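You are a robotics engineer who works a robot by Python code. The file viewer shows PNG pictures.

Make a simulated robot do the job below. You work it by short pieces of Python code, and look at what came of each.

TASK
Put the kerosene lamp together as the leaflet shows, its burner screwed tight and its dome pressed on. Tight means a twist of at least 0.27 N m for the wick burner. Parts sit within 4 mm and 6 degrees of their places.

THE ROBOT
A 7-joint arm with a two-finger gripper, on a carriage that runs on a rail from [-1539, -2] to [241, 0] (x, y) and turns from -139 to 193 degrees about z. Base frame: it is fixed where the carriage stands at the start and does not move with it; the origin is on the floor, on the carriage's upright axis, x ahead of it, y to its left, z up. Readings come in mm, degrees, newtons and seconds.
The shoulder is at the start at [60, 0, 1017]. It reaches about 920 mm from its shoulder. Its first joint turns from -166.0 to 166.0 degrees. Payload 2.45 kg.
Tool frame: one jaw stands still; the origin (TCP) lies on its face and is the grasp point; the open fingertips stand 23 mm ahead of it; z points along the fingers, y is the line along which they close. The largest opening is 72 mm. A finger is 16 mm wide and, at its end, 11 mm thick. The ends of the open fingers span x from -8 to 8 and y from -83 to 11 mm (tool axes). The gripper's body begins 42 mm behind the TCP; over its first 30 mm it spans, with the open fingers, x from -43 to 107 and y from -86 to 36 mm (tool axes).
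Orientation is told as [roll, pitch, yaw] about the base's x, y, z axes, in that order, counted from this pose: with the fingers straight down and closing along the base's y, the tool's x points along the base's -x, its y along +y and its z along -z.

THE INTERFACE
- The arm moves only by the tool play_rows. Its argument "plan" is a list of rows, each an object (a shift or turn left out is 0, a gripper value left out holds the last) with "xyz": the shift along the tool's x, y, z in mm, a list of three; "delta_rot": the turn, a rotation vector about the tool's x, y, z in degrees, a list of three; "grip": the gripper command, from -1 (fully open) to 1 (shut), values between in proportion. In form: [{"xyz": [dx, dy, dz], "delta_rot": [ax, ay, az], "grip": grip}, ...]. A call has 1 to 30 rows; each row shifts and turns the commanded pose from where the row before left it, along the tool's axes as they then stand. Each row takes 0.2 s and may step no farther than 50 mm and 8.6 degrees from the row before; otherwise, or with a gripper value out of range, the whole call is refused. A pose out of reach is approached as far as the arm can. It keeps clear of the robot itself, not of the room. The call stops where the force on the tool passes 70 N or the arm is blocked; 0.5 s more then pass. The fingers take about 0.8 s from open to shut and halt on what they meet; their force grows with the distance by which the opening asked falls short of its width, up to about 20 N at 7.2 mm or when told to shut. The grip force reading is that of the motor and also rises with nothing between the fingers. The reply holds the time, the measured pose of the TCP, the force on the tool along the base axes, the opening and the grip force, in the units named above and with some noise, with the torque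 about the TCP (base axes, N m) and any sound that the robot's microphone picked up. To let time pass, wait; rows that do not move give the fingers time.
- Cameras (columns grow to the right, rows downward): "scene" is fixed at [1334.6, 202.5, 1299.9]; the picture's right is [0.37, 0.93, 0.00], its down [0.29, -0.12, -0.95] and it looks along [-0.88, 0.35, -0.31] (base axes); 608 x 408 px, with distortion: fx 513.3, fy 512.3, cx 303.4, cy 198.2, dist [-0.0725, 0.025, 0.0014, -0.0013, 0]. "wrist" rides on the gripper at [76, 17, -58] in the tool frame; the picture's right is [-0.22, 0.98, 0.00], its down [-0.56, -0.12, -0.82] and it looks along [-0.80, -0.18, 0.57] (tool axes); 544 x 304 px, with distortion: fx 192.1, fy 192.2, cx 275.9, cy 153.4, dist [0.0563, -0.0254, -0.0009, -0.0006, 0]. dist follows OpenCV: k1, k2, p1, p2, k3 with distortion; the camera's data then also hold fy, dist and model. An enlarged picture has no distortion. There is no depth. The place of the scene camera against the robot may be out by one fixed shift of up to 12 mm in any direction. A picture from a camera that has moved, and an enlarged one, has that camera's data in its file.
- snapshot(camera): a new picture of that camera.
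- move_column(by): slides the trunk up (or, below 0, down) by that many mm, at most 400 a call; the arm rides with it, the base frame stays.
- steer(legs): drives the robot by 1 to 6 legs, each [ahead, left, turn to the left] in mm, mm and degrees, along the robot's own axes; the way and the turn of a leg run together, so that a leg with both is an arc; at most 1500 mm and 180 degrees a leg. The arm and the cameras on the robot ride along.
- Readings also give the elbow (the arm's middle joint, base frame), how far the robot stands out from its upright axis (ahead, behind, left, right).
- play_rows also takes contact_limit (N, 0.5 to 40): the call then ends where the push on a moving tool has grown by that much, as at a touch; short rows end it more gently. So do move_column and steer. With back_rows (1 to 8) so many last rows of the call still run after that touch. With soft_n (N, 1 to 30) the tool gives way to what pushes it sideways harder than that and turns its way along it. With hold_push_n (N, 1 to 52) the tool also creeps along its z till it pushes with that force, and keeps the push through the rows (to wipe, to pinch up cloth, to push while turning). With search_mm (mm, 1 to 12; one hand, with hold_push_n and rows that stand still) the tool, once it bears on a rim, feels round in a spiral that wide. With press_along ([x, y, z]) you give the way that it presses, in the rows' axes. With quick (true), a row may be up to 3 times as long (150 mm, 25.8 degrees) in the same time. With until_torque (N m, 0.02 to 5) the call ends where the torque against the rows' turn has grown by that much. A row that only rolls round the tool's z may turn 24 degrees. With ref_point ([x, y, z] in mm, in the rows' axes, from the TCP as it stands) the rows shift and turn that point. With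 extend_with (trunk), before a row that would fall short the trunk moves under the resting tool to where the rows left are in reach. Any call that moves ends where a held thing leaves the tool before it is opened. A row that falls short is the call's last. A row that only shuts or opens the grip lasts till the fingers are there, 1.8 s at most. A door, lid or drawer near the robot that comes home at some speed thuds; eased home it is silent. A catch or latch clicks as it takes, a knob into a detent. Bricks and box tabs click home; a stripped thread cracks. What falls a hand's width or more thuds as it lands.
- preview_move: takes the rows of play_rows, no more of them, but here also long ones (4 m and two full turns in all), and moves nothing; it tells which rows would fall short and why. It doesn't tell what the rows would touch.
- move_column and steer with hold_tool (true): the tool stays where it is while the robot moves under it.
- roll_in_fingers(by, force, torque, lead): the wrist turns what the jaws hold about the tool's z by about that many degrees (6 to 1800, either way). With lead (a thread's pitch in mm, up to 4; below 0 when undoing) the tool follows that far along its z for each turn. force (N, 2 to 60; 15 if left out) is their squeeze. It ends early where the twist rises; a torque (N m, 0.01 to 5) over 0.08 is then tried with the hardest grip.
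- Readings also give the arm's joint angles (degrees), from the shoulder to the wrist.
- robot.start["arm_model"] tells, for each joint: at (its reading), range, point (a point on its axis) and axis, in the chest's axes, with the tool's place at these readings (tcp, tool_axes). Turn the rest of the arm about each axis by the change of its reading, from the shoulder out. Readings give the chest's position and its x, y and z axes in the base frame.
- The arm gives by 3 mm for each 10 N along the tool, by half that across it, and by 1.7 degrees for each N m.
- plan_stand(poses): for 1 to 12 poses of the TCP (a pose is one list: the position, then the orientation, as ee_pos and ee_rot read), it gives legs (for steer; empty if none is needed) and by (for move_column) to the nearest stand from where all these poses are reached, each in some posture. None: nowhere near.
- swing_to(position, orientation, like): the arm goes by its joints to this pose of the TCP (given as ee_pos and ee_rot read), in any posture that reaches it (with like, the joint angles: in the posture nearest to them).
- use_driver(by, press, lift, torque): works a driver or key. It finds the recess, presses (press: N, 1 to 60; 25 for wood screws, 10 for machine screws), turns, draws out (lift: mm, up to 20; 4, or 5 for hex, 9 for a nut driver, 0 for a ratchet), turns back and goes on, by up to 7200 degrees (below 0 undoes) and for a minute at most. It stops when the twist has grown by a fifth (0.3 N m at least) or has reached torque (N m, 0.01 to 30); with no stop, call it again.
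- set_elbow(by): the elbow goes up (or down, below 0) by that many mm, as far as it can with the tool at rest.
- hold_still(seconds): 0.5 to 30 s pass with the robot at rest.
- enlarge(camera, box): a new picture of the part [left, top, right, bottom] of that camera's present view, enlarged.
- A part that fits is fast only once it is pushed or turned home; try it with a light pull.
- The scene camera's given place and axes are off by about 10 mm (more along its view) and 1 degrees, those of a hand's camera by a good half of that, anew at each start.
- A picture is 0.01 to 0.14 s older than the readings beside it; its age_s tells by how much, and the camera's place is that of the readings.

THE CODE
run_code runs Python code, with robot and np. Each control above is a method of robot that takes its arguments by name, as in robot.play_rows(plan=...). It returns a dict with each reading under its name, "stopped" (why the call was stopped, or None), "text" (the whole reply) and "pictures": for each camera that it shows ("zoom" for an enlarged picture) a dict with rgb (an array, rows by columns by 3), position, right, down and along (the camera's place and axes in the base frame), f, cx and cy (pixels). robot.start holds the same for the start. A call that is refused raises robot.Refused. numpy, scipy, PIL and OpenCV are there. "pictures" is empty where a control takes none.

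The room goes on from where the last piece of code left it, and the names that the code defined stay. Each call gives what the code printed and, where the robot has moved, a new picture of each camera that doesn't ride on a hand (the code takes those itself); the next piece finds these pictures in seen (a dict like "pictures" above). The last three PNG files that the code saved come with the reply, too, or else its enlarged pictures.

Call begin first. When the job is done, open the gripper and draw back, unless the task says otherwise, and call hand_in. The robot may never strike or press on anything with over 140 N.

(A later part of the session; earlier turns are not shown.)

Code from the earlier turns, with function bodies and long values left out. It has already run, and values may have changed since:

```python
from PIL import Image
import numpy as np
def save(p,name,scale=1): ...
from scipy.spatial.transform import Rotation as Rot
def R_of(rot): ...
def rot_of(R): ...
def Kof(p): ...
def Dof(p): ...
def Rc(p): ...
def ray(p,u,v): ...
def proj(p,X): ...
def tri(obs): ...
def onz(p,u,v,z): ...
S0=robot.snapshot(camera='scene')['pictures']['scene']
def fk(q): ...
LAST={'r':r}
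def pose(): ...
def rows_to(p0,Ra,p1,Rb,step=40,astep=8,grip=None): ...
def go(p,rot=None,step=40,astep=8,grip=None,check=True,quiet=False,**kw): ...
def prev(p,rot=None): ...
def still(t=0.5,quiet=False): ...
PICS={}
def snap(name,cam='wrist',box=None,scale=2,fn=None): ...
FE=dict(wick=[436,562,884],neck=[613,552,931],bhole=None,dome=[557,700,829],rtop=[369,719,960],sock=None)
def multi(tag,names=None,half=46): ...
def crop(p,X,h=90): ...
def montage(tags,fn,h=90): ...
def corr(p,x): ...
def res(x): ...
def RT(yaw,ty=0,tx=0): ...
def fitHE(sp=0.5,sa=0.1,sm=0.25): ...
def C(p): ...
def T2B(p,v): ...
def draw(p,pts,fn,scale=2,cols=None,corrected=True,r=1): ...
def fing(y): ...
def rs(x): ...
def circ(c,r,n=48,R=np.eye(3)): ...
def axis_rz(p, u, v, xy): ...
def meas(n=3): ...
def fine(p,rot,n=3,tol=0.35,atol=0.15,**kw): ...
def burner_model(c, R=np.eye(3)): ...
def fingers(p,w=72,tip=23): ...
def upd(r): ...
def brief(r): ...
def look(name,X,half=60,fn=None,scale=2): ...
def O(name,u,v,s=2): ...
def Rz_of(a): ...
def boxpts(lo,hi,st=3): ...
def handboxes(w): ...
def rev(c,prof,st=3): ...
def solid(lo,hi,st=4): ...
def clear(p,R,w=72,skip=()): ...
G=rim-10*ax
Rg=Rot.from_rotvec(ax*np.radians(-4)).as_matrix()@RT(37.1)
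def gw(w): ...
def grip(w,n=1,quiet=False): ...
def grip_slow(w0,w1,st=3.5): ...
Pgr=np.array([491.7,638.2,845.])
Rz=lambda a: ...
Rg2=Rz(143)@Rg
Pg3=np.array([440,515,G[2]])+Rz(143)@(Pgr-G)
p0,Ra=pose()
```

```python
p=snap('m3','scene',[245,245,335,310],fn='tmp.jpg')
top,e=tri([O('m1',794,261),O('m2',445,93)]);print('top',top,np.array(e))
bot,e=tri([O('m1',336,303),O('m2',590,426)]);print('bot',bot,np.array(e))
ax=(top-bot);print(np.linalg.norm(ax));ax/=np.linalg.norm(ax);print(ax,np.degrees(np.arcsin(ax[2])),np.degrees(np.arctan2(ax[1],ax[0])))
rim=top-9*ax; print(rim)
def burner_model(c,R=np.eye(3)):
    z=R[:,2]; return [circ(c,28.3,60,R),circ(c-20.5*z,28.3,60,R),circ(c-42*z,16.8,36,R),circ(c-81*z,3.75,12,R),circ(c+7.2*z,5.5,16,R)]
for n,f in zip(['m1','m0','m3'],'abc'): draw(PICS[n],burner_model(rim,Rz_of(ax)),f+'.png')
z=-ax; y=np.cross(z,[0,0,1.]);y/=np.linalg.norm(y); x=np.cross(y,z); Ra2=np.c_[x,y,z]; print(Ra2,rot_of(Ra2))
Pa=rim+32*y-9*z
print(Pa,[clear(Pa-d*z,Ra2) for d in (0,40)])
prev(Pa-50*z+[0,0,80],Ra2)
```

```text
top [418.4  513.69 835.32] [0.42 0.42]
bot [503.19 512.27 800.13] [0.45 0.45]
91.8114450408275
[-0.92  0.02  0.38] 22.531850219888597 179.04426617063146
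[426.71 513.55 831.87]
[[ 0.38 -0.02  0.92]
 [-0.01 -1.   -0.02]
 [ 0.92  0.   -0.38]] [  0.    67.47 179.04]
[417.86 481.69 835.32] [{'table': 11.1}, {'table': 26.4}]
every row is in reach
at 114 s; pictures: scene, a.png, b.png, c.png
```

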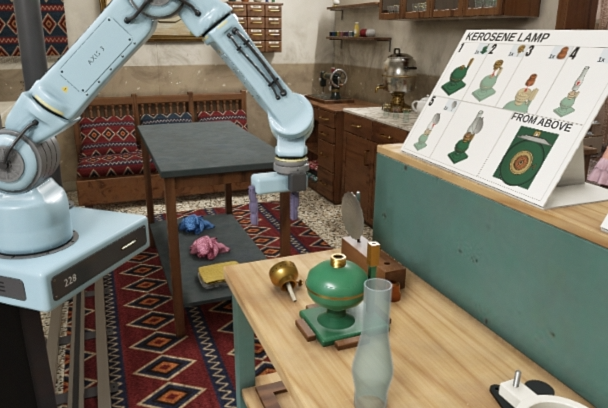

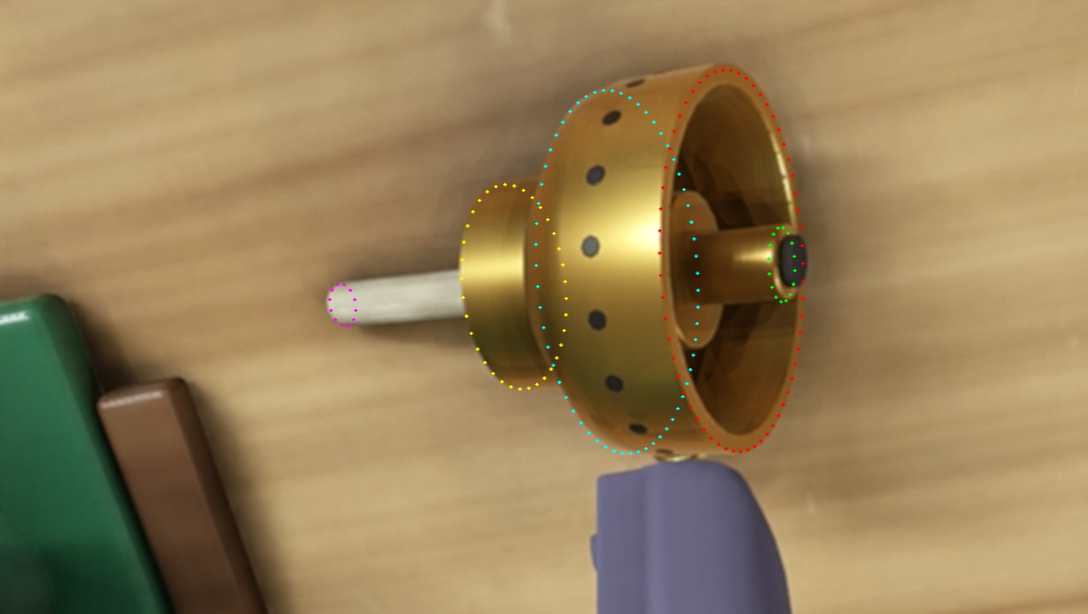

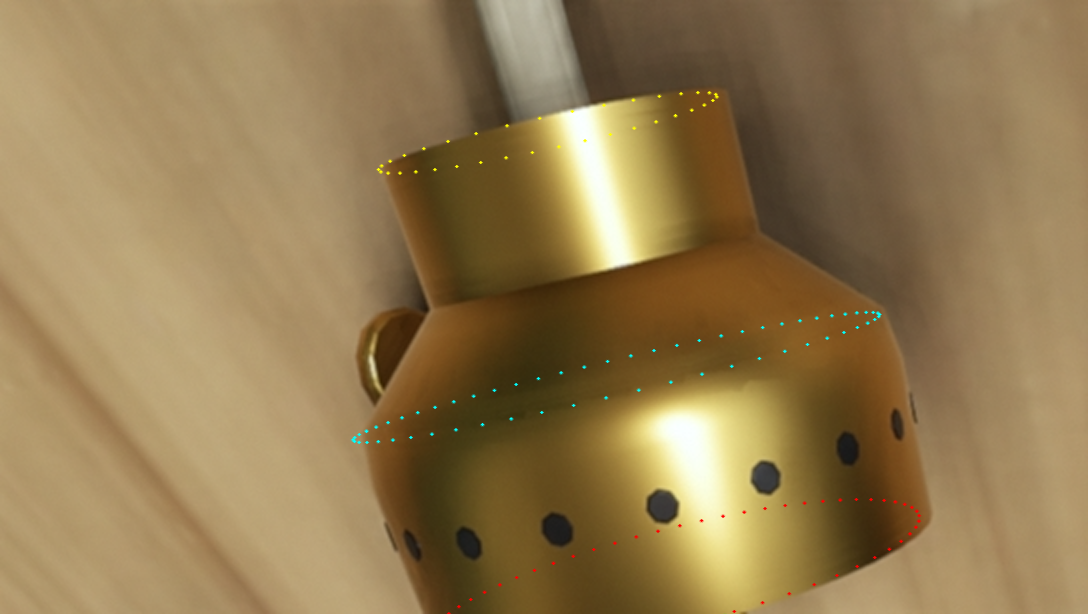

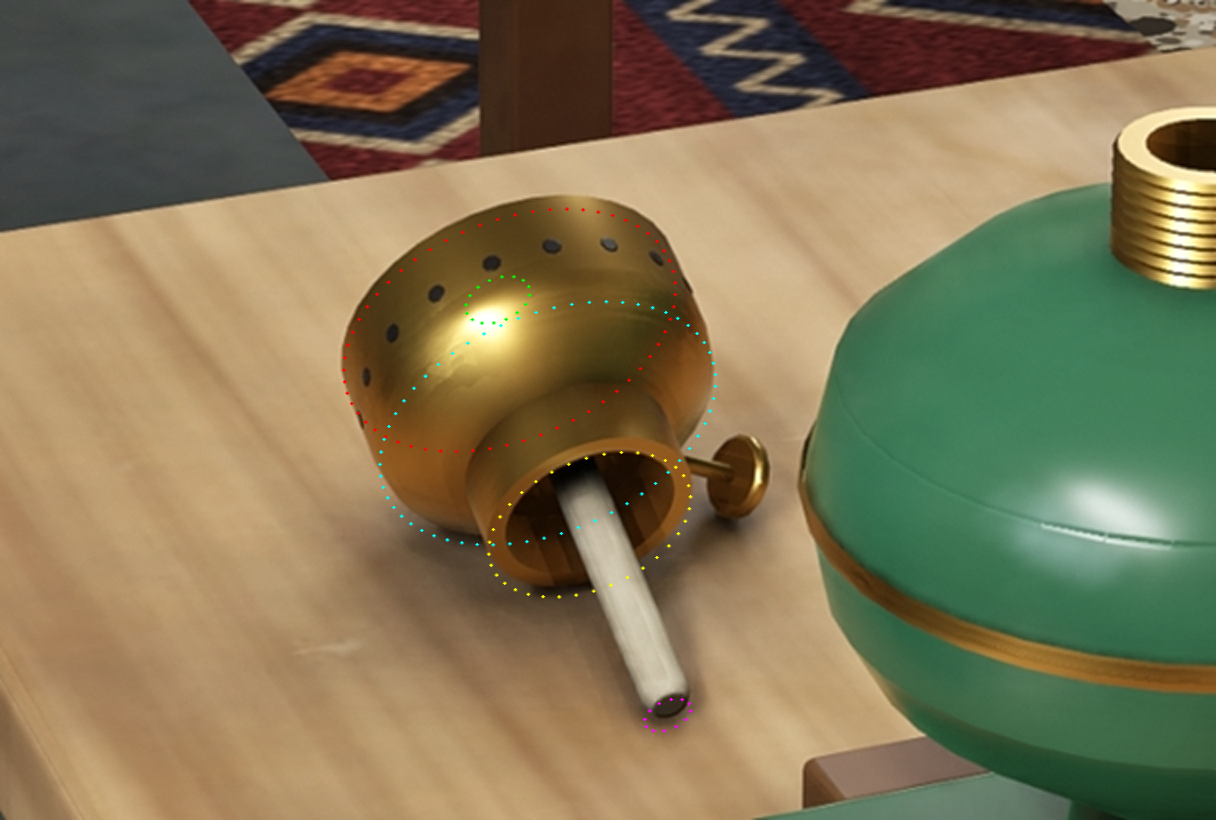

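```python
rim=rim+[0,0,1.0]
go([420,510,985],RT(90),step=15,astep=7)
go([390,485,985],RT(179),step=15,astep=7)
Pa=rim+35*Ra2[:,1]-9*Ra2[:,2]
go(Pa-50*Ra2[:,2]+[0,0,70],Ra2,step=12,astep=4)
go(Pa-45*Ra2[:,2],Ra2,step=6,contact_limit=5)
fine(Pa-45*Ra2[:,2],Ra2,n=2)
p=snap('t',box=[110,10,380,190],fn='tmp.jpg'); draw(p,burner_model(rim,Rz_of(ax))+[fingers(p)],'a.png')
p=snap('t2','scene',[225,225,335,310],fn='tmp.jpg'); draw(p,burner_model(rim,Rz_of(ax))+[fingers(p)],'b.png')
```

```text
t 116.5 pos [420.9 509.4 984.6] rot [-0.2  0.1 89.8] F [1.1 0.2 0.5] M [-0.01  0.03  0.  ] w 72.0 gf 0.1 q [ -2  36  27 108 -37  48  -8] trunk 1077.9 stop None
t 119.6 pos [389.3 484.2 983.8] rot [  0.2  -0.1 179.2] F [ 0.1 -0.6 -0.4] M [-0.04  0.    0.01] w 72.0 gf 0.1 q [  9  38  47 115 -54  52 -80] trunk 1078.6 stop None
t 123.4 pos [372.3 480.6 928. ] rot [  0.7  67.3 179.1] F [ 0.2 -0.6  0.5] M [ 0.01 -0.01  0.03] w 72.0 gf 0.0 q [ -43   51    8  117 -104   90  -38] trunk 1078.2 stop None
t 126.8 pos [375.9 479.6 852.6] rot [ -0.4  67.6 178.7] F [-0.2  0.5  0.3] M [ 0.01 -0.01 -0.01] w 72.0 gf 0.2 q [ -43   61    6  114 -107   88  -30] trunk 1078.2 stop None
t 129.6 pos [375.4 479.2 853.8] rot [ -0.4  67.5 178.7] F [-0.32  0.1   0.07] M [0.03 0.02 0.04] w 72.0 gf 0.1 q [ -43   61    6  114 -107   88  -30] trunk 1078.2 stop None
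at 130 s; pictures: scene, a.png, b.png
```

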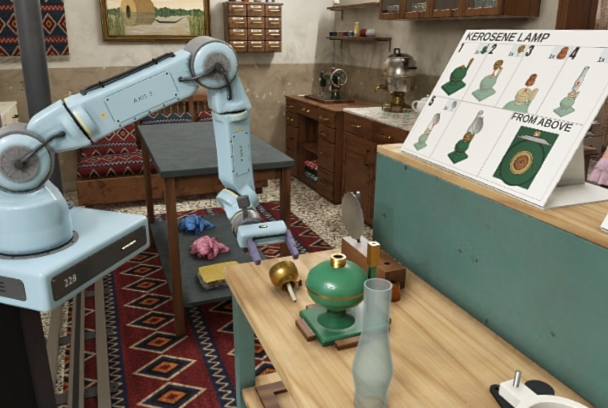

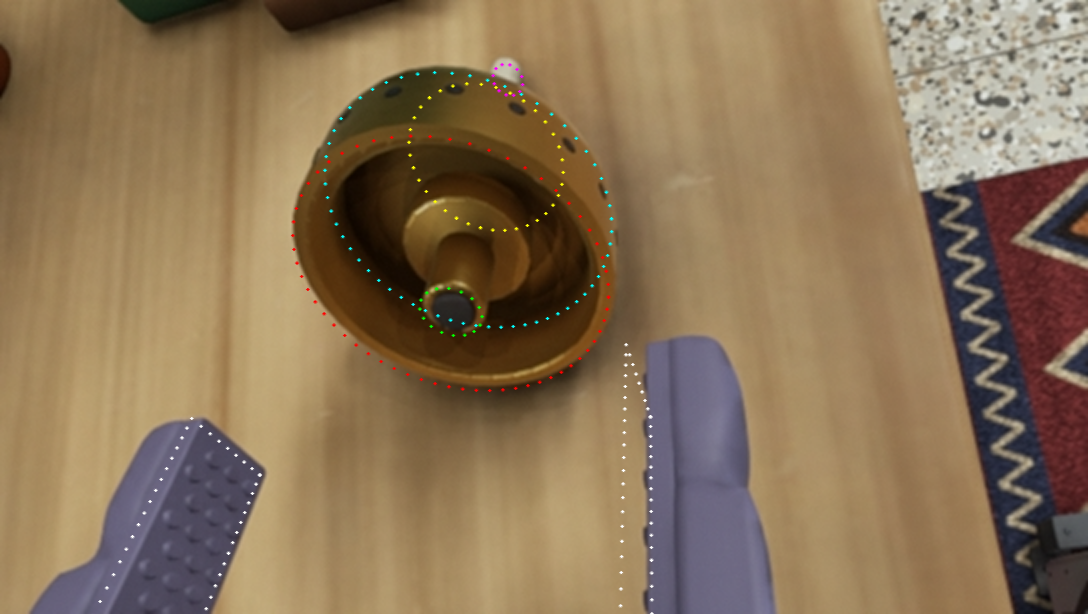

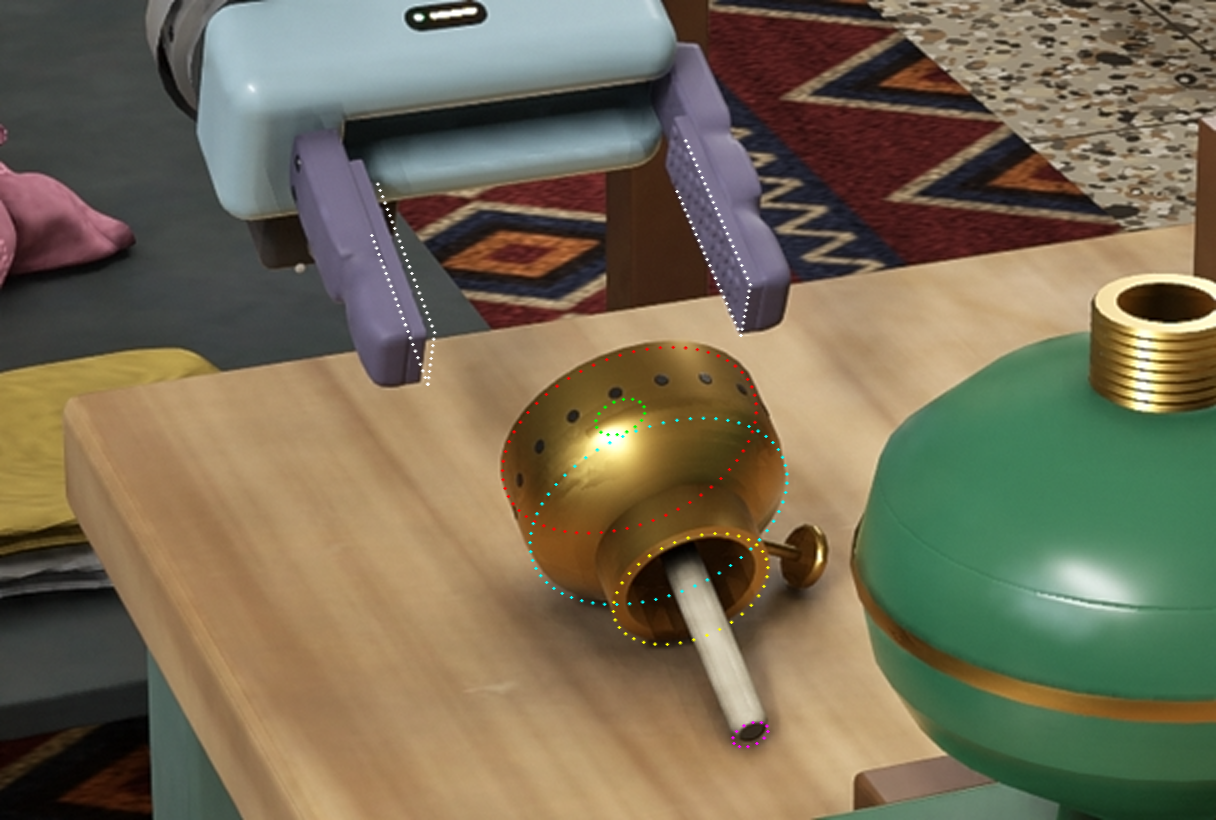

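```python
for n in ['p0','p1','p2','p3','p4','p5','p6','p7','p8','p9','p10','p11','f','l0','l1','l2','l3','l4','m0','m1','m2','t']:
    p=PICS[n]; P,R=p['tool']; Rr=R.T@Rc(p)
    if n=='p0': Rr0=Rr
    print(n,(np.array(p['position'])-P)@R,Rot.from_matrix(Rr@Rr0.T).as_rotvec(degrees=True))
for i in range(4):
    r=robot.hold_still(seconds=0.5); w=robot.snapshot(camera='wrist'); print(r['ee_pos'],r['ee_rot'],w['pictures']['wrist']['position'],w.keys() if i==0 else '')
```

```text
p0 [ 77.62  15.87 -56.74] [ 0. -0. -0.]
p1 [ 75.93  16.39 -56.74] [-0.1   0.23  0.24]
p2 [ 76.99  16.89 -58.99] [-0.03  0.19  0.08]
p3 [ 76.81  15.59 -57.55] [-0.12  0.42  0.16]
p4 [ 78.77  16.47 -56.86] [0.02 0.27 0.1 ]
p5 [ 75.03  17.48 -56.96] [-0.11  0.13  0.28]
p6 [ 74.98  17.45 -57.29] [-0.18  0.21  0.16]
p7 [ 74.27  18.4  -56.88] [-0.05  0.27  0.26]
p8 [ 76.67  17.86 -56.52] [-0.06  0.11  0.44]
p9 [ 77.99  16.52 -57.89] [-0.09  0.32  0.13]
p10 [ 76.87  17.74 -58.1 ] [-0.    0.15  0.16]
p11 [ 77.71  17.43 -58.05] [0.12 0.29 0.32]
f [ 77.86  17.4  -58.13] [0.05 0.29 0.31]
l0 [ 77.38  15.6  -57.28] [-0.07  0.21  0.09]
l1 [ 78.35  15.73 -56.57] [0.01 0.21 0.2 ]
l2 [ 77.59  15.45 -56.42] [-0.09  0.3   0.23]
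l3 [ 76.48  18.54 -57.49] [0.13 0.37 0.06]
l4 [ 72.71  19.13 -58.21] [0.01 0.18 0.15]
m0 [ 74.75  18.74 -57.51] [-0.05  0.21  0.17]
m1 [ 75.87  17.48 -56.4 ] [-0.07  0.31  0.03]
m2 [ 77.32  14.9  -56.88] [-0.03  0.31  0.15]
t [ 75.18  18.16 -57.99] [0.07 0.23 0.23]
[375.4, 479.2, 853.8] [-0.4, 67.5, 178.7] [350.3 461.2 945.4] dict_keys(['stopped', 'text', 'taken', 'pictures'])
[375.4, 479.2, 853.8] [-0.4, 67.5, 178.7] [350.3 461.2 945.5] 
[375.4, 479.2, 853.8] [-0.4, 67.5, 178.7] [350.3 461.2 945.4] 
[375.4, 479.2, 853.8] [-0.4, 67.5, 178.7] [350.3 461.2 945.4]
at 132 s; pictures: scene
```

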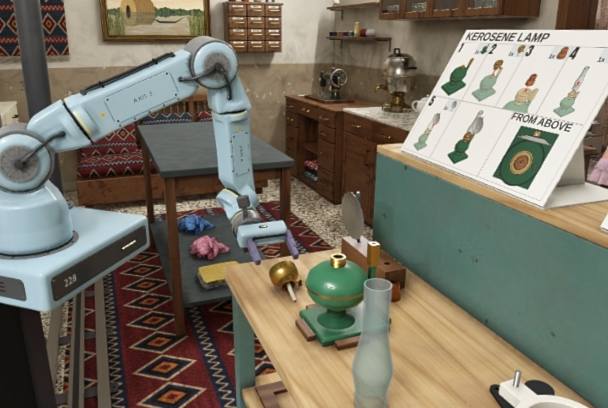

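```python
A=[];b=[];Rs=[]
for n in ['p0','p1','p2','p3','p4','p5','p6','p7','p8','p9','p10','p11','l0','l1','l2','l3','l4','m0','m1','m2','t','t']:
    p=PICS[n]; P,R=p['tool']; A.append(np.c_[R,np.eye(3)]); b.append(np.array(p['position'])-P); Rs.append(R.T@Rc(p))
A=np.vstack(A);b=np.concatenate(b); x=np.linalg.lstsq(A,b,rcond=None)[0]; print(x,np.std(A@x-b))
RCT=Rot.from_matrix(np.array(Rs)).mean().as_matrix(); print(RCT.T); CN=x[:3]; BIAS=x[3:]
def campose(p=None):
    p=p or robot.snapshot(camera='wrist')['pictures']['wrist']
    R=Rot.from_matrix(Rc(p)@RCT.T).as_matrix(); return np.array(p['position'])-R@CN,R
P0,Rr=campose(); cum=np.zeros(3)
for st in [[0,0,-5],[0,0,-5],[3,0,0],[0,3,0],[0,0,5],[-3,0,0],[0,-3,0],[0,0,5],[0,0.5,0],[0,-0.5,0]]:
    r=upd(robot.play_rows(plan=[{'xyz':st},{},{}])); cum+=st
    P,R=campose(); print(cum,(P-P0)@Rr-cum,(np.array(r['ee_pos'])+BIAS-P0)@Rr-cum,Rot.from_matrix(Rr.T@R).as_rotvec(degrees=True),Rot.from_matrix(Rr.T@R_of(r['ee_rot'])).as_rotvec(degrees=True))
```

```text
[ 75.44  16.44 -57.42  -1.28  -1.58  -0.08] 0.6406410759744701
[[-0.22  0.98  0.  ]
 [-0.56 -0.12 -0.82]
 [-0.8  -0.18  0.57]]
[ 0.  0. -5.] [-0.71 -0.57  0.7 ] [-0.55 -0.11  1.  ] [-0.13 -0.19 -0.41] [-0.17 -0.29 -0.44]
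[  0.   0. -10.] [-0.49 -1.59  0.59] [-0.99 -1.35  1.83] [-0.19 -0.28 -0.39] [-0.17 -0.29 -0.44]
[  3.   0. -10.] [-0.99  0.02  1.3 ] [-1.51 -1.17  1.02] [-0.24 -0.17 -0.45] [-0.17 -0.29 -0.44]
[  3.   3. -10.] [-1.19 -0.35  0.92] [-0.22 -0.77  0.44] [-0.2  -0.26 -0.51] [-0.17 -0.29 -0.44]
[ 3.  3. -5.] [-0.98 -1.06  1.29] [-0.8   0.26  1.32] [-0.19 -0.23 -0.4 ] [-0.17 -0.2  -0.4 ]
[ 0.  3. -5.] [ 0.07 -1.11  0.46] [-1.24 -0.61  1.65] [-0.23 -0.19 -0.38] [-0.17 -0.19 -0.44]
[ 0.  0. -5.] [-0.21 -0.8   1.19] [ 0.55 -0.41  0.54] [-0.23 -0.24 -0.4 ] [-0.17 -0.29 -0.44]
[0. 0. 0.] [-0.92 -0.71 -0.08] [-0.88  0.65  0.15] [-0.21 -0.19 -0.43] [-0.17 -0.29 -0.44]
[0.  0.5 0. ] [-1.62 -1.16  0.8 ] [-1.38 -1.05  0.02] [-0.16 -0.16 -0.43] [-0.17 -0.29 -0.44]
[0. 0. 0.] [-1.63 -0.65  0.79] [-1.38 -0.55  0.02] [-0.17 -0.16 -0.44] [-0.17 -0.29 -0.44]
at 139 s; pictures: scene
```

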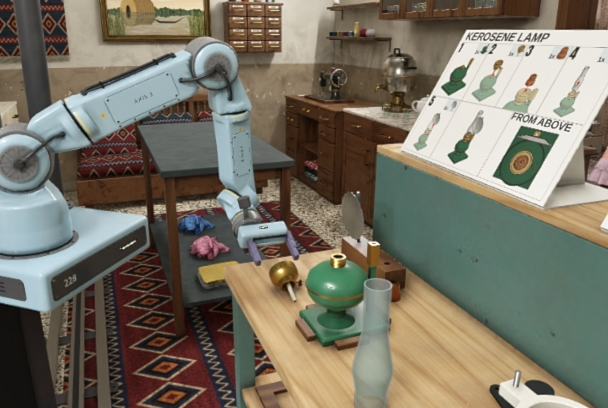

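```python
EST={}
def measure(r):
    Pc,Rc_=campose(); Pe=np.array(r['ee_pos'])+BIAS; Re=R_of(r['ee_rot'])
    return (Pc+Pe)/2,Rot.from_matrix(np.array([Rc_,Re])).mean().as_matrix()
def reset(r=None):
    r=r or LAST['r']; EST['P'],EST['R']=measure(r); EST['vp']=0.4**2; EST['vr']=0.14**2
def fuse(r,rows,force_reset=False):
    if r['stopped'] or force_reset: reset(r); return
    P,R=EST['P'].copy(),EST['R'].copy(); d=0;a=0
    for row in rows:
        s=np.array(row.get('xyz',[0,0,0]),float); w=np.array(row.get('delta_rot',[0,0,0]),float)
        P=P+R@s; R=R@Rot.from_rotvec(w,degrees=True).as_matrix(); d+=np.linalg.norm(s); a+=np.linalg.norm(w)
    Pm,Rm=measure(r)
    if np.linalg.norm(Pm-P)>2.2+0.01*d+0.03*a: print('  !! pose off prediction by',Pm-P); reset(r); return
    if d<0.8 and a<0.3: EST['P'],EST['R']=P,R; return
    vp=EST['vp']+(0.05+0.005*d+0.02*a)**2; vr=EST['vr']+(0.01+0.001*d+0.005*a)**2
    k=vp/(vp+0.4**2); EST['P']=P+k*(Pm-P); EST['vp']=(1-k)*vp
    if a>0.3 or d>30:
        k=vr/(vr+0.14**2); EST['R']=R@Rot.from_rotvec(k*Rot.from_matrix(R.T@Rm).as_rotvec()).as_matrix(); EST['vr']=(1-k)*vr
    else: EST['R']=R
def pose(): return EST['P'].copy(),EST['R'].copy()
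def play(rows,**kw):
    r=upd(robot.play_rows(plan=rows,**kw)); fuse(r,rows,any(k in kw for k in('soft_n','hold_push_n','ref_point'))); return r
def brief(r):
    print(f"t {r['clock']} est {EST['P']} rot {rot_of(EST['R'])} F {np.array(r.get('mean force',r['ft_force']))} M {np.array(r['moment'])} w {r['grip_width']} gf {r['gripper_force']} q {np.round(r['joint angles']).astype(int)} trunk {r['chest position'][2]} {'STOP' if r['stopped'] else ''}")
def go(p,rot=None,step=20,astep=6,grip=None,quiet=False,**kw):
    p0,Ra=pose()
    Rb=Ra if rot is None else (R_of(rot) if np.ndim(rot)==1 else rot)
    rows=rows_to(p0,Ra,p,Rb,step,astep,grip)
    for i in range(0,len(rows),28):
        r=play(rows[i:i+28]+([{},{}] if i+28>=len(rows) else []),**kw)
        if r['stopped']: break
    if not quiet: brief(r)
    return r
def snap(name,cam='wrist',box=None,scale=2,fn=None):
    r=robot.snapshot(camera=cam) if box is None else robot.enlarge(camera=cam,box=[int(round(b)) for b in box])
    p=dict(r['pictures'][cam if box is None else 'zoom']); p['tool']=pose(); p['cam']=cam; PICS[name]=p
    if cam=='wrist':
        P,R=pose(); p['position']=P+R@CN; p['right'],p['down'],p['along']=(R@RCT).T
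    save(p,fn or 'tmp.jpg',scale); return p
def dither(n=2,v=(0,0,-3)):
    for i in range(n):
        play([{'xyz':list(v)},{}]); play([{'xyz':[-a for a in v]},{}])
reset(); dither(); brief(LAST['r'])
p=snap('f',box=[70,90,330,260]); draw(p,[fingers(p)]+burner_model(rim,Rz_of(ax)),'a.png')
```

```text
t 141.0 est [374.58 477.98 852.8 ] rot [  0.59  67.27 179.7 ] F [0.8 0.9 0.1] M [0.02 0.02 0.  ] w 72.0 gf 0.1 q [ -42   61    7  114 -107   88  -30] trunk 1078.0
at 141 s; pictures: scene, a.png
```

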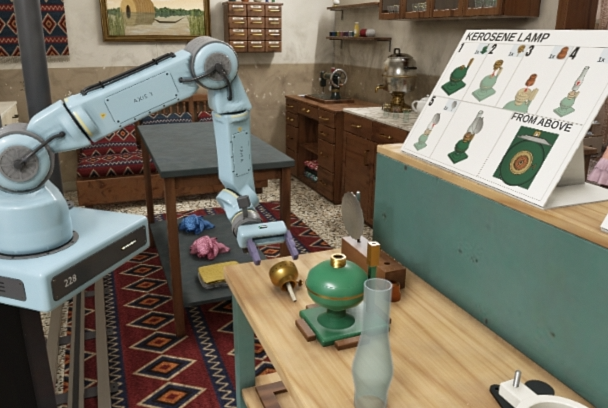

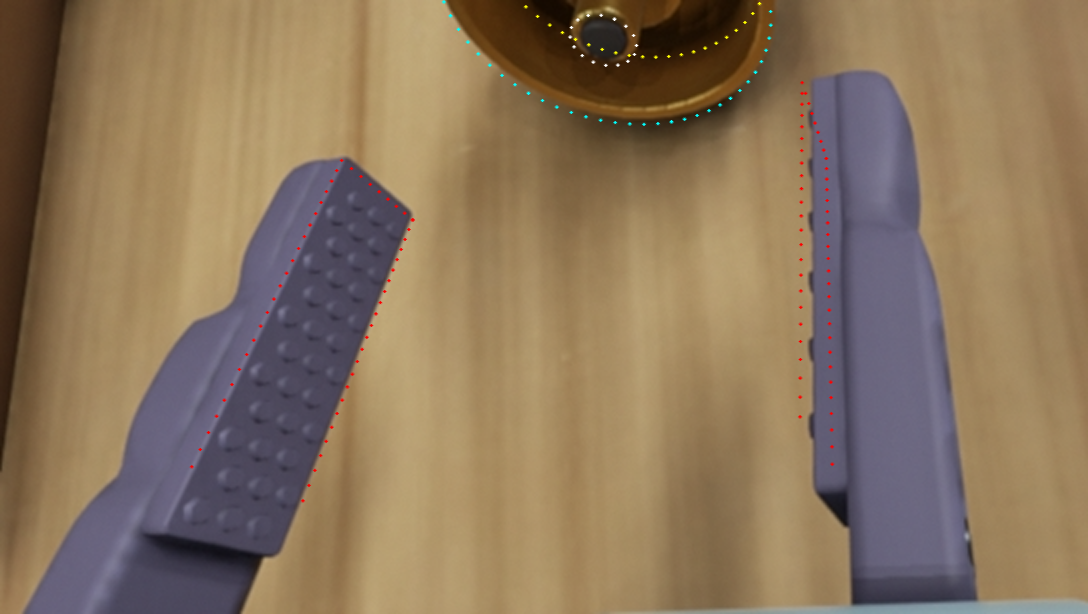

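```python
rim=np.array([426.9,513.5,833.2])
Pa=rim+34*Ra2[:,1]-8.5*Ra2[:,2]
go(Pa-25*Ra2[:,2],Ra2,step=5)
r=go(Pa,Ra2,step=4,contact_limit=4)
if not r['stopped']: go(rim+29.8*Ra2[:,1]-8.5*Ra2[:,2],Ra2,step=1.5)
p=snap('t',box=[110,30,380,210]); draw(p,burner_model(rim,Rz_of(ax))+[fingers(p)],'a.png')
p=snap('t2','scene',[245,240,325,305]); draw(p,burner_model(rim,Rz_of(ax))+[fingers(p)],'b.png')
```

```text
t 142.4 est [395.52 480.16 845.88] rot [ -0.32  67.49 178.78] F [-0.01  0.3  -0.21] M [ 0.   -0.03 -0.01] w 72.0 gf 0.1 q [ -41   62    6  114 -109   86  -29] trunk 1078.0 
t 144.4 est [418.77 479.37 836.39] rot [  0.    67.47 179.04] F [-0.08 -0.1   0.27] M [ 0.02 -0.03  0.02] w 72.0 gf 0.0 q [ -39   63    4  114 -111   85  -28] trunk 1078.0 
t 145.5 est [418.97 483.8  836.46] rot [  0.    67.47 179.04] F [-0.16  0.2   0.28] M [-0.03  0.   -0.01] w 72.0 gf 0.1 q [ -39   63    4  113 -111   85  -28] trunk 1078.0
at 146 s; pictures: scene, a.png, b.png
```

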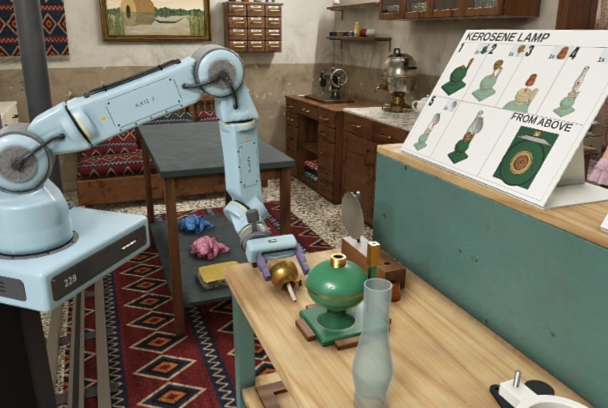

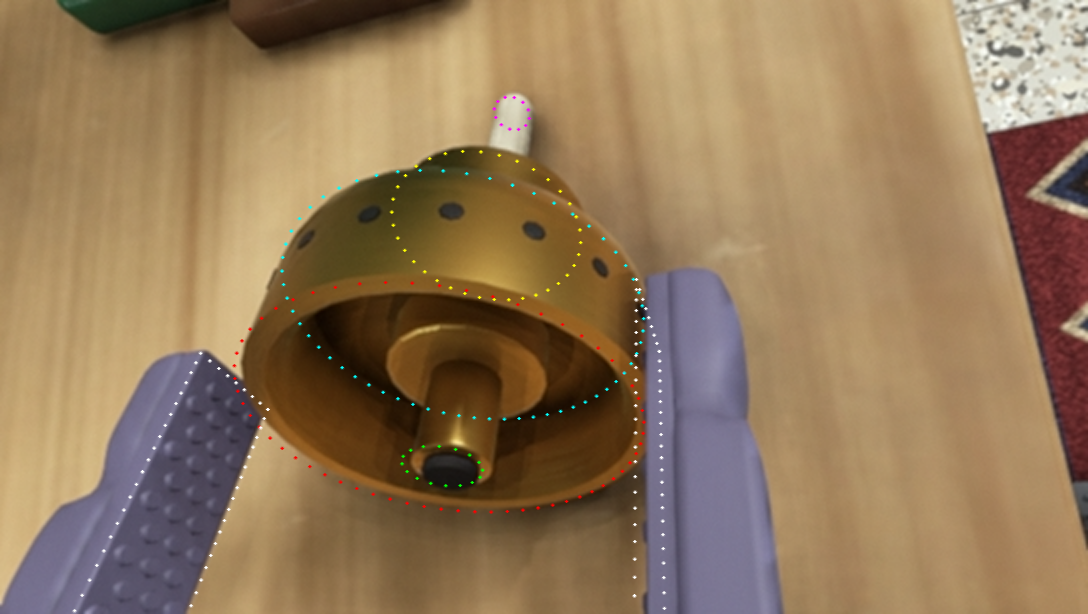

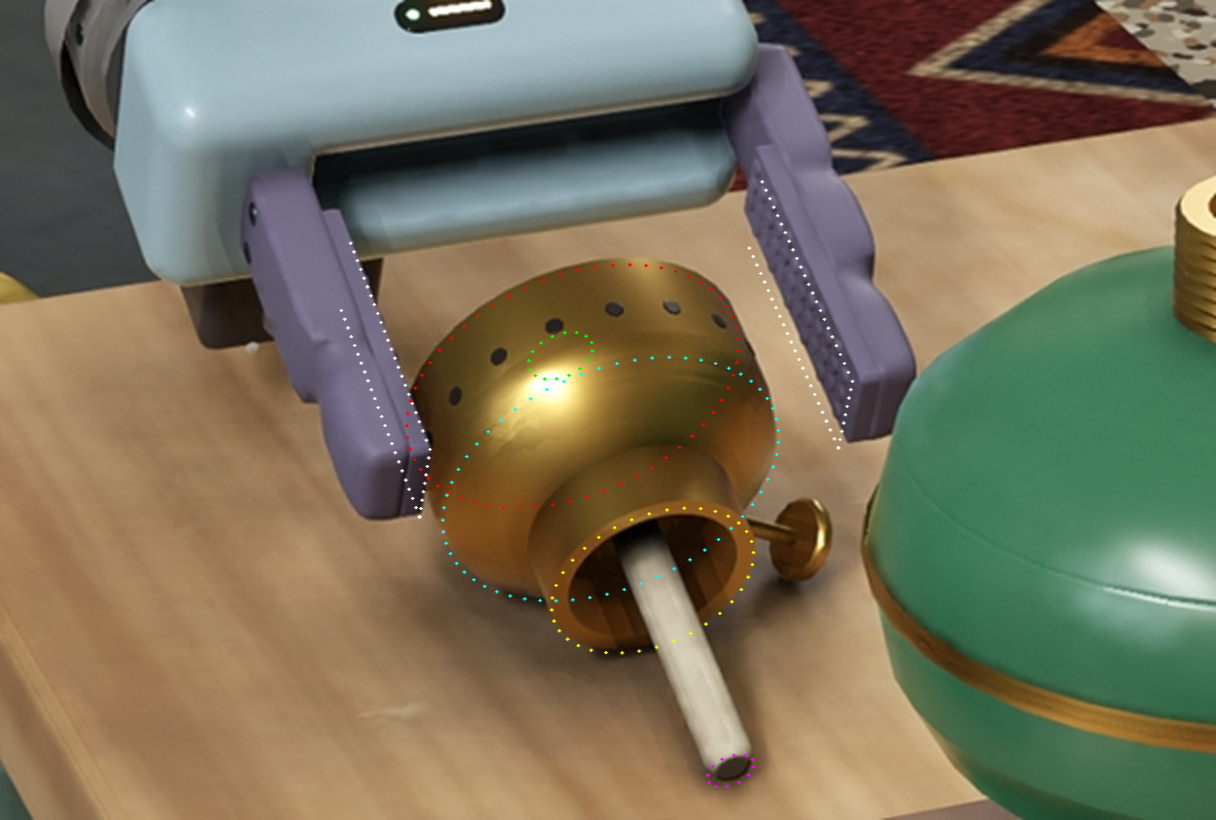

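```python
grip_slow(72,46); grip(0,2)
p0,Ra=pose()
go(p0+[0,0,30],step=5)
p=snap('t',box=[110,30,380,210],fn='a.png')
go(p0+[0,0,130],step=12)
go([440,480,1010],RT(179),step=12,astep=4)
p=snap('g1',box=[110,30,380,210],fn='b.png')
u,v=proj(C(dict(S0,cam='scene')),[440,508,970])[0]
p=snap('g1s','scene',[u-50,v-40,u+50,v+40],fn='c.png')
```

```text
t 147.5 est [418.97 483.8  836.46] rot [  0.    67.47 179.04] F [-0.05  0.05  0.38] M [ 0.   -0.03  0.03] w 57.3 gf 19.2 q [ -39   63    4  113 -111   85  -28] trunk 1078.0 
t 148.1 est [418.97 483.8  836.46] rot [  0.    67.47 179.04] F [ 0.04  0.39 -0.24] M [0.   0.01 0.02] w 57.3 gf 20.0 q [ -39   63    4  113 -111   85  -28] trunk 1078.0 
t 149.8 est [418.85 483.59 866.31] rot [ -0.24  67.44 178.87] F [-0.64 -0.09 -0.94] M [-0.02  0.01 -0.02] w 57.3 gf 19.6 q [ -39   59    4  115 -110   84  -30] trunk 1078.0 
t 152.1 est [419.26 484.14 966.57] rot [ -0.38  67.41 178.77] F [ 0.04 -0.02 -0.52] M [-0.02  0.01  0.03] w 57.3 gf 19.4 q [ -39   45    4  119 -106   86  -42] trunk 1078.2 
t 156.0 est [ 439.8   479.45 1011.2 ] rot [  0.02  -0.22 179.08] F [ 0.14  0.01 -0.88] M [-0.04 -0.01  0.02] w 57.3 gf 18.9 q [ 12  34  41 112 -45  53 -96] trunk 1078.2
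at 156 s; pictures: scene, a.png, b.png, c.png
```

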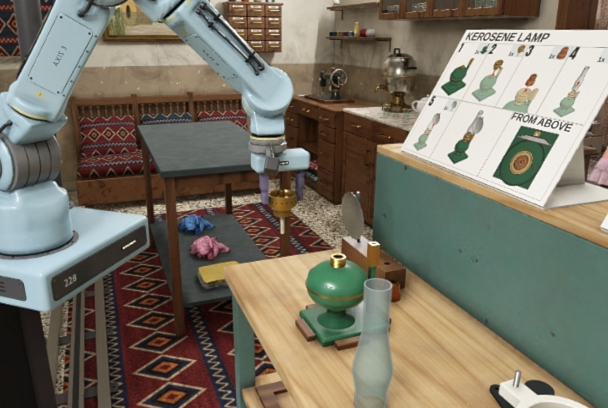

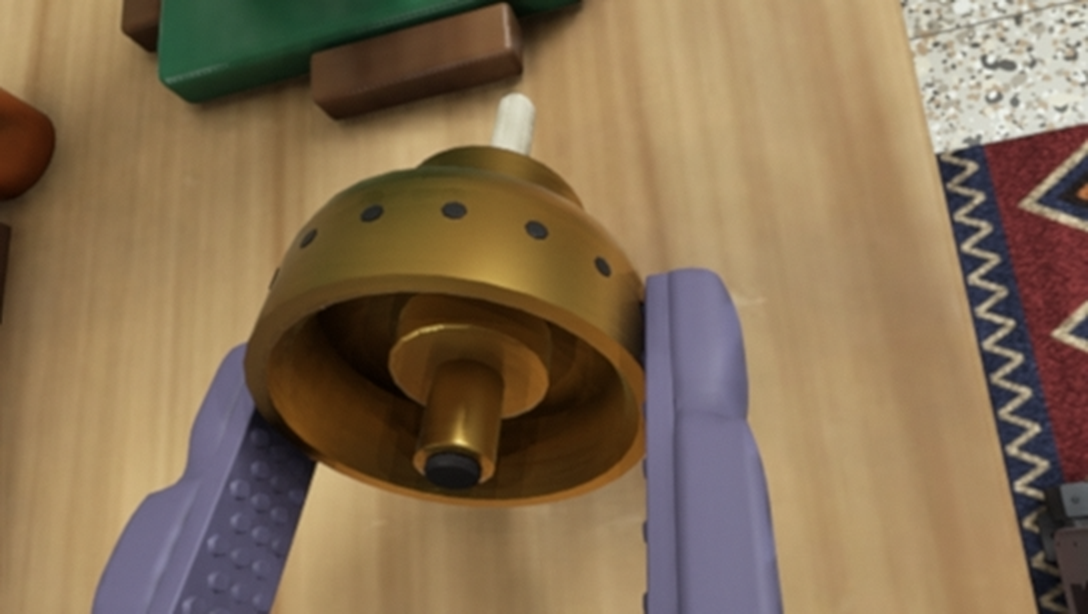

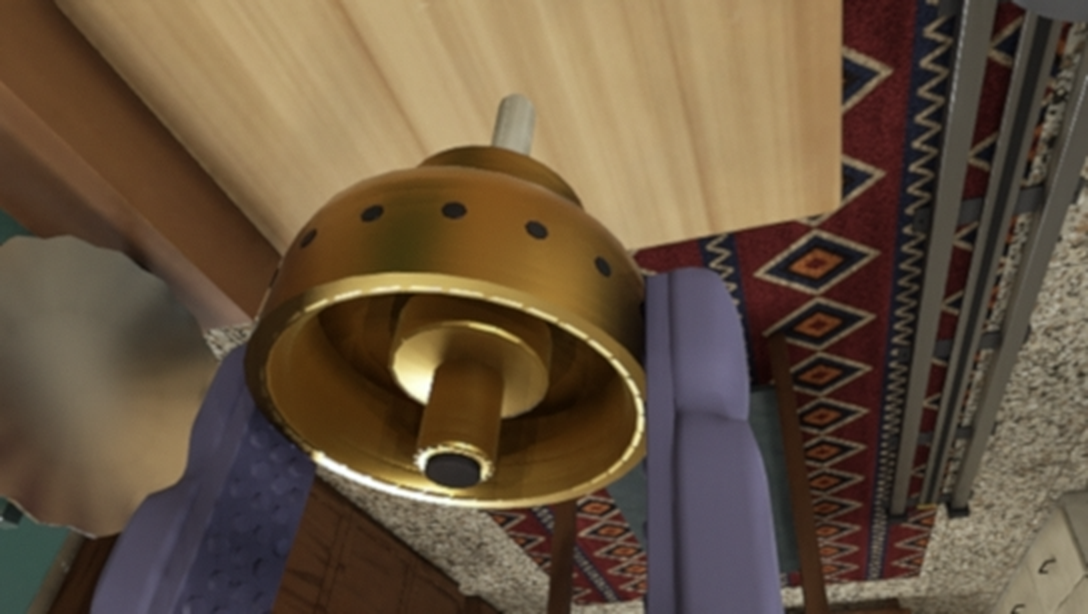

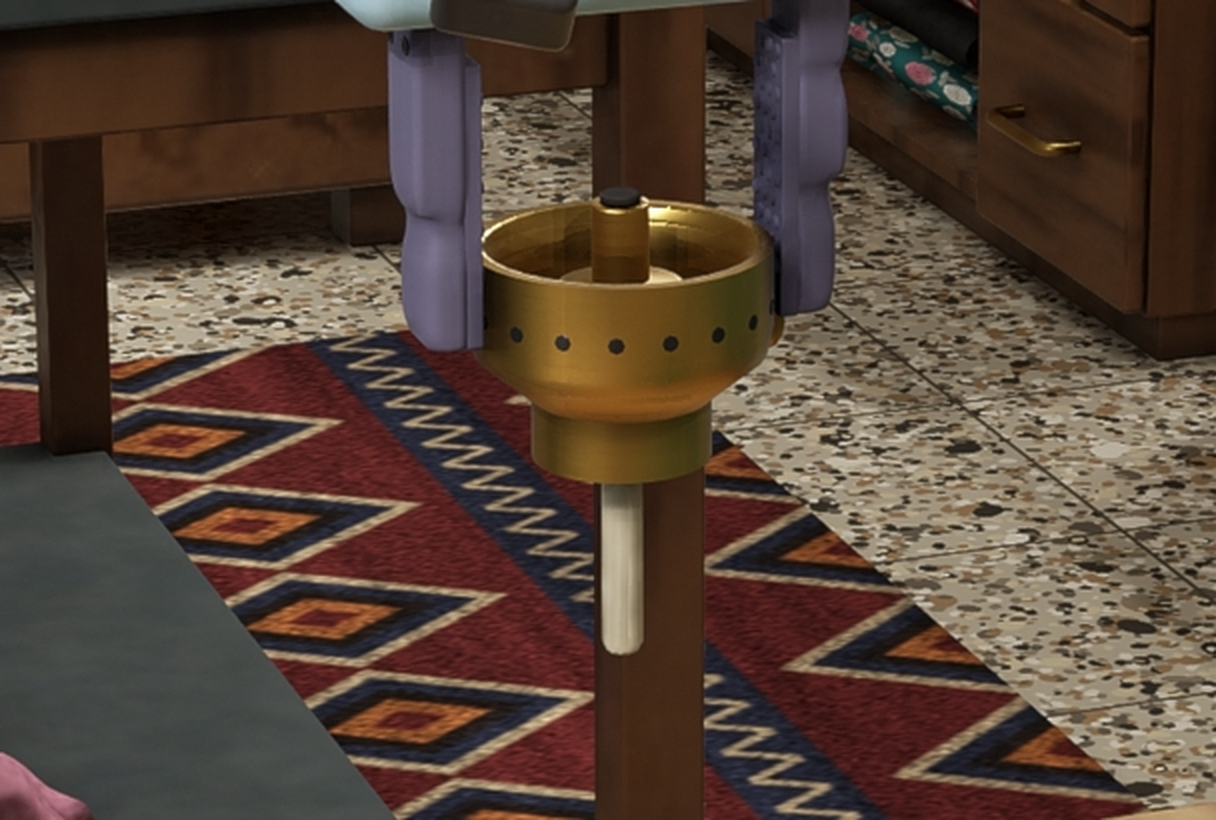

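```python
NK=FE['neck'].copy()
HOLD=np.array([0,-28.65,8.5])   # rim centre in the tool frame
def at(rimpos,R): return np.array(rimpos)-R@HOLD
go([460,490,1060],RT(179),step=15)
go(at(np.r_[NK[:2],1045],RT(154)),RT(154),step=15)
SC=C(dict(S0,cam='scene')); u,v=proj(SC,np.r_[NK[:2],985])[0]; boxN=[u-52,v-40,u+52,v+40]
ims=[];WB={}
for yw in (154,109,64,19,-26,-60):
    R=RT(yw); p0,Ra=pose()
    for f in (1/3,2/3,1):
        Ri=Ra@Rot.from_rotvec(f*Rot.from_matrix(Ra.T@R).as_rotvec()).as_matrix()
        r=go(at(np.r_[NK[:2],1030],Ri),Ri,step=8,quiet=True)
    brief(r)
    p=snap('w%d'%yw,'scene',boxN); WB[yw]=p
    P,Rr=pose(); im=draw(p,burner_model(P+Rr@HOLD,Rr@np.diag([-1,1,-1]))+[circ(NK,13.1)],None,scale=2)
    ims.append(im[:,430:790])
Image.fromarray(np.hstack(ims[:3])).save('a.png');Image.fromarray(np.hstack(ims[3:])).save('b.png')
```

```text
t 157.3 est [ 460.57  490.28 1059.37] rot [  0.02  -0.1  179.06] F [-0.15 -0.38 -0.73] M [-0.05  0.02 -0.03] w 57.3 gf 19.5 q [  14   32   43  105  -43   62 -104] trunk 1078.2 
t 159.8 est [ 596.89  523.58 1053.15] rot [ -0.     0.02 154.17] F [ 0.27  0.17 -0.32] M [0.   0.   0.01] w 57.3 gf 19.3 q [  15   42   34   84  -45   73 -100] trunk 1078.2 
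t 162.1 est [ 596.33  523.68 1038.5 ] rot [ -0.   0. 154.] F [ 0.28  0.   -0.51] M [-0.01  0.02  0.03] w 57.3 gf 19.2 q [ 15  43  33  85 -45  70 -98] trunk 1078.2 
t 165.5 est [ 582.28  539.72 1038.5 ] rot [ -0.14  -0.1  108.97] F [-0.4  -0.39 -0.03] M [-0.01  0.   -0.01] w 57.3 gf 19.2 q [  8  42  25  83 -38  69 -55] trunk 1077.7 
t 168.8 est [ 583.42  562.36 1038.39] rot [-0.09  0.09 64.05] F [ 0.    0.15 -0.89] M [ 0.03  0.01 -0.03] w 57.3 gf 19.2 q [  0  44  14  78 -31  71 -17] trunk 1077.7 
t 172.5 est [ 600.46  576.79 1038.23] rot [ 0.08 -0.27 18.89] F [ 0.35 -0.17 -0.58] M [0.07 0.   0.02] w 57.3 gf 19.1 q [ -6  46   3  72 -23  73  21] trunk 1077.7 
t 175.8 est [ 620.59  575.28 1038.81] rot [  0.07  -0.06 -26.05] F [-0.13 -0.06 -1.21] M [ 0.01 -0.02  0.02] w 57.3 gf 19.6 q [-10  47  -8  69 -15  76  58] trunk 1077.7 
t 178.8 est [ 633.6   564.81 1038.78] rot [  0.01   0.   -60.04] F [-0.08 -0.18 -1.12] M [ 0.03 -0.02 -0.02] w 57.3 gf 19.5 q [-12  48 -16  69  -9  77  86] trunk 1077.2
at 179 s; pictures: scene, a.png, b.png
```

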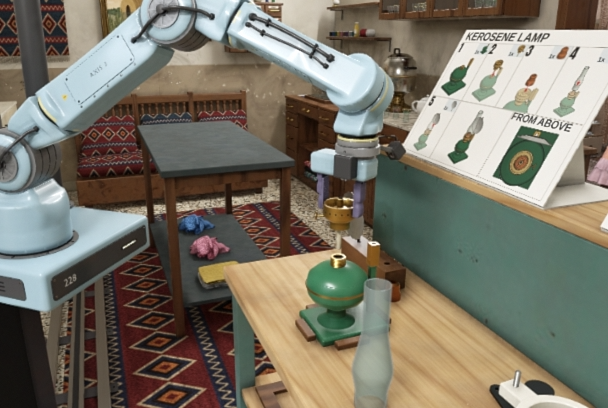

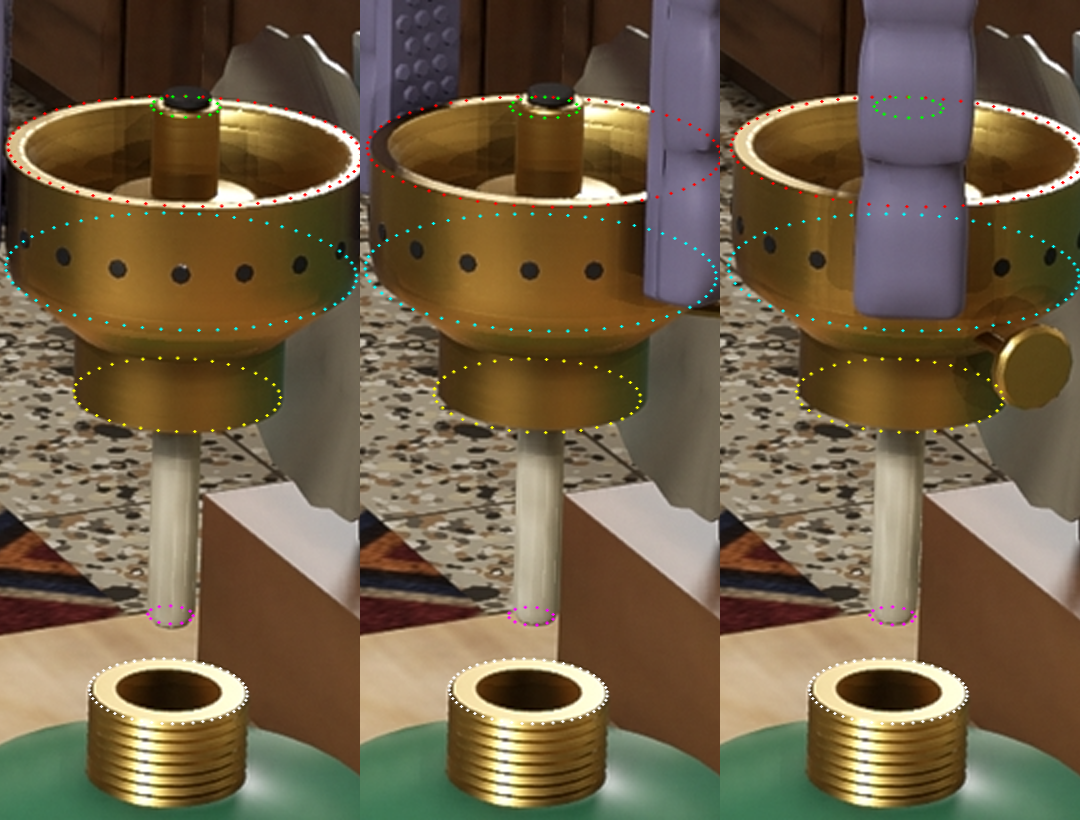

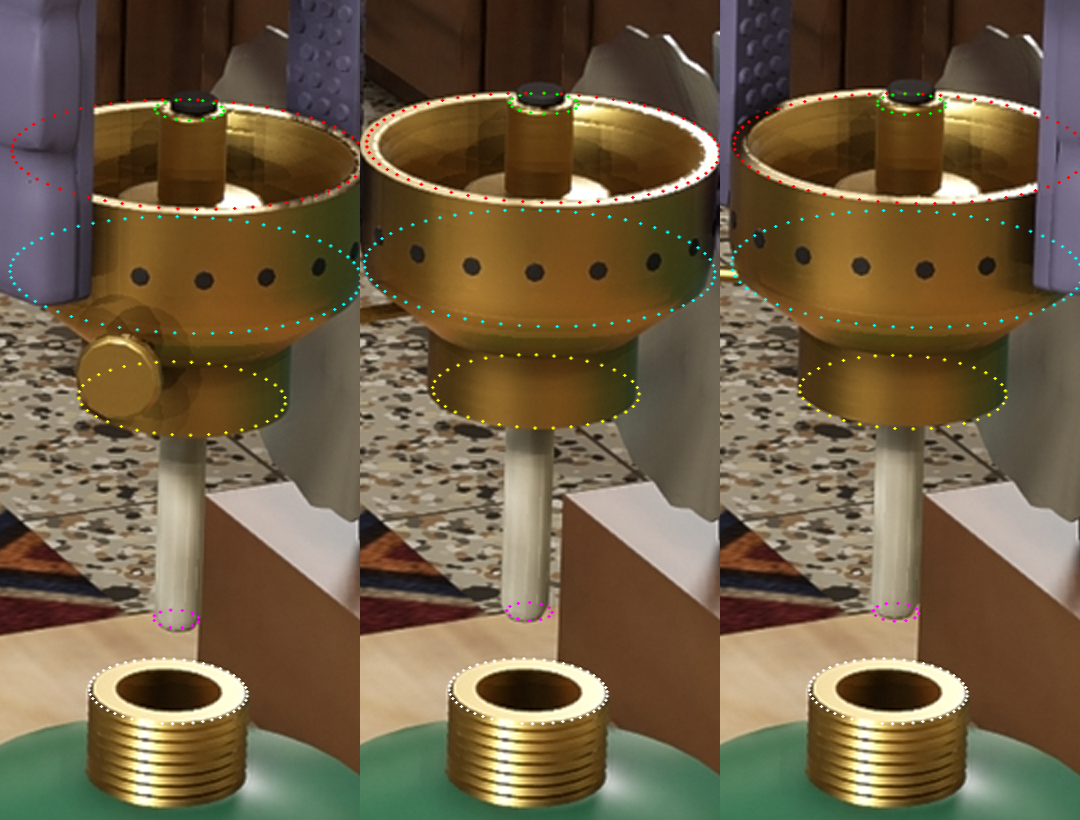

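```python
def turn_about(rimpos,R,seg=20,**kw):
    p0,Ra=pose(); rv=Rot.from_matrix(Ra.T@R).as_rotvec(); n=int(np.ceil(np.degrees(np.linalg.norm(rv))/6)); c0=p0+Ra@HOLD
    rows=[];P=p0;Rp=Ra
    for i in range(1,n+1):
        Ri=Ra@Rot.from_rotvec(rv*i/n).as_matrix(); Pi=at(c0+(np.array(rimpos)-c0)*i/n,Ri)
        rows.append({'xyz':(Rp.T@(Pi-P)).tolist(),'delta_rot':np.degrees(rv/n).tolist()}); P,Rp=Pi,Ri
    for i in range(0,len(rows),28):
        r=play(rows[i:i+28]+[{},{}],**kw)
        if r['stopped']: break
    brief(r); return r
RN=RT(90)
turn_about(np.r_[NK[:2],1030],RN)
dither(2); go(at(np.r_[NK[:2],1025],RN),RN,step=3)
p=snap('n0',box=[200,15,300,85]); P,Rr=pose(); draw(p,burner_model(P+Rr@HOLD,Rr@np.diag([-1,1,-1]))+[np.vstack([circ(NK,13.1),circ(NK,8.75)])],'a.png')
r=go(at(np.r_[NK[:2],982],RN),RN,step=3,contact_limit=3)
u,v=proj(SC,np.r_[NK[:2],950])[0]; boxN=[u-45,v-30,u+45,v+30]
p=snap('n1','scene',boxN); P,Rr=pose(); draw(p,burner_model(P+Rr@HOLD,Rr@np.diag([-1,1,-1]))+[circ(NK,13.1)],'b.png')
p=snap('n2',box=[190,40,300,120]);draw(p,burner_model(P+Rr@HOLD,Rr@np.diag([-1,1,-1]))+[np.vstack([circ(NK,13.1),circ(NK-[0,0,15],13.1)])],'c.png')
```

```text
t 184.4 est [ 580.86  548.81 1039.93] rot [ 0.17 -0.17 90.04] F [ 0.26 -0.04 -0.79] M [ 0.    0.04 -0.01] w 57.3 gf 19.5 q [  4  42  20  81 -35  70 -39] trunk 1077.8 
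t 187.5 est [ 580.14  549.38 1033.66] rot [ 0.  0. 90.] F [-0.2  -0.08 -0.62] M [ 0.03  0.01 -0.03] w 57.3 gf 19.3 q [  4  42  20  82 -35  69 -38] trunk 1077.9 
t 191.1 est [579.91 549.12 990.07] rot [-0.09  0.07 90.  ] F [-0.4  -0.16 -0.91] M [-0.01  0.01 -0.02] w 57.3 gf 19.4 q [  4  46  19  84 -34  62 -35] trunk 1077.9
at 191 s; pictures: scene, a.png, b.png, c.png
```

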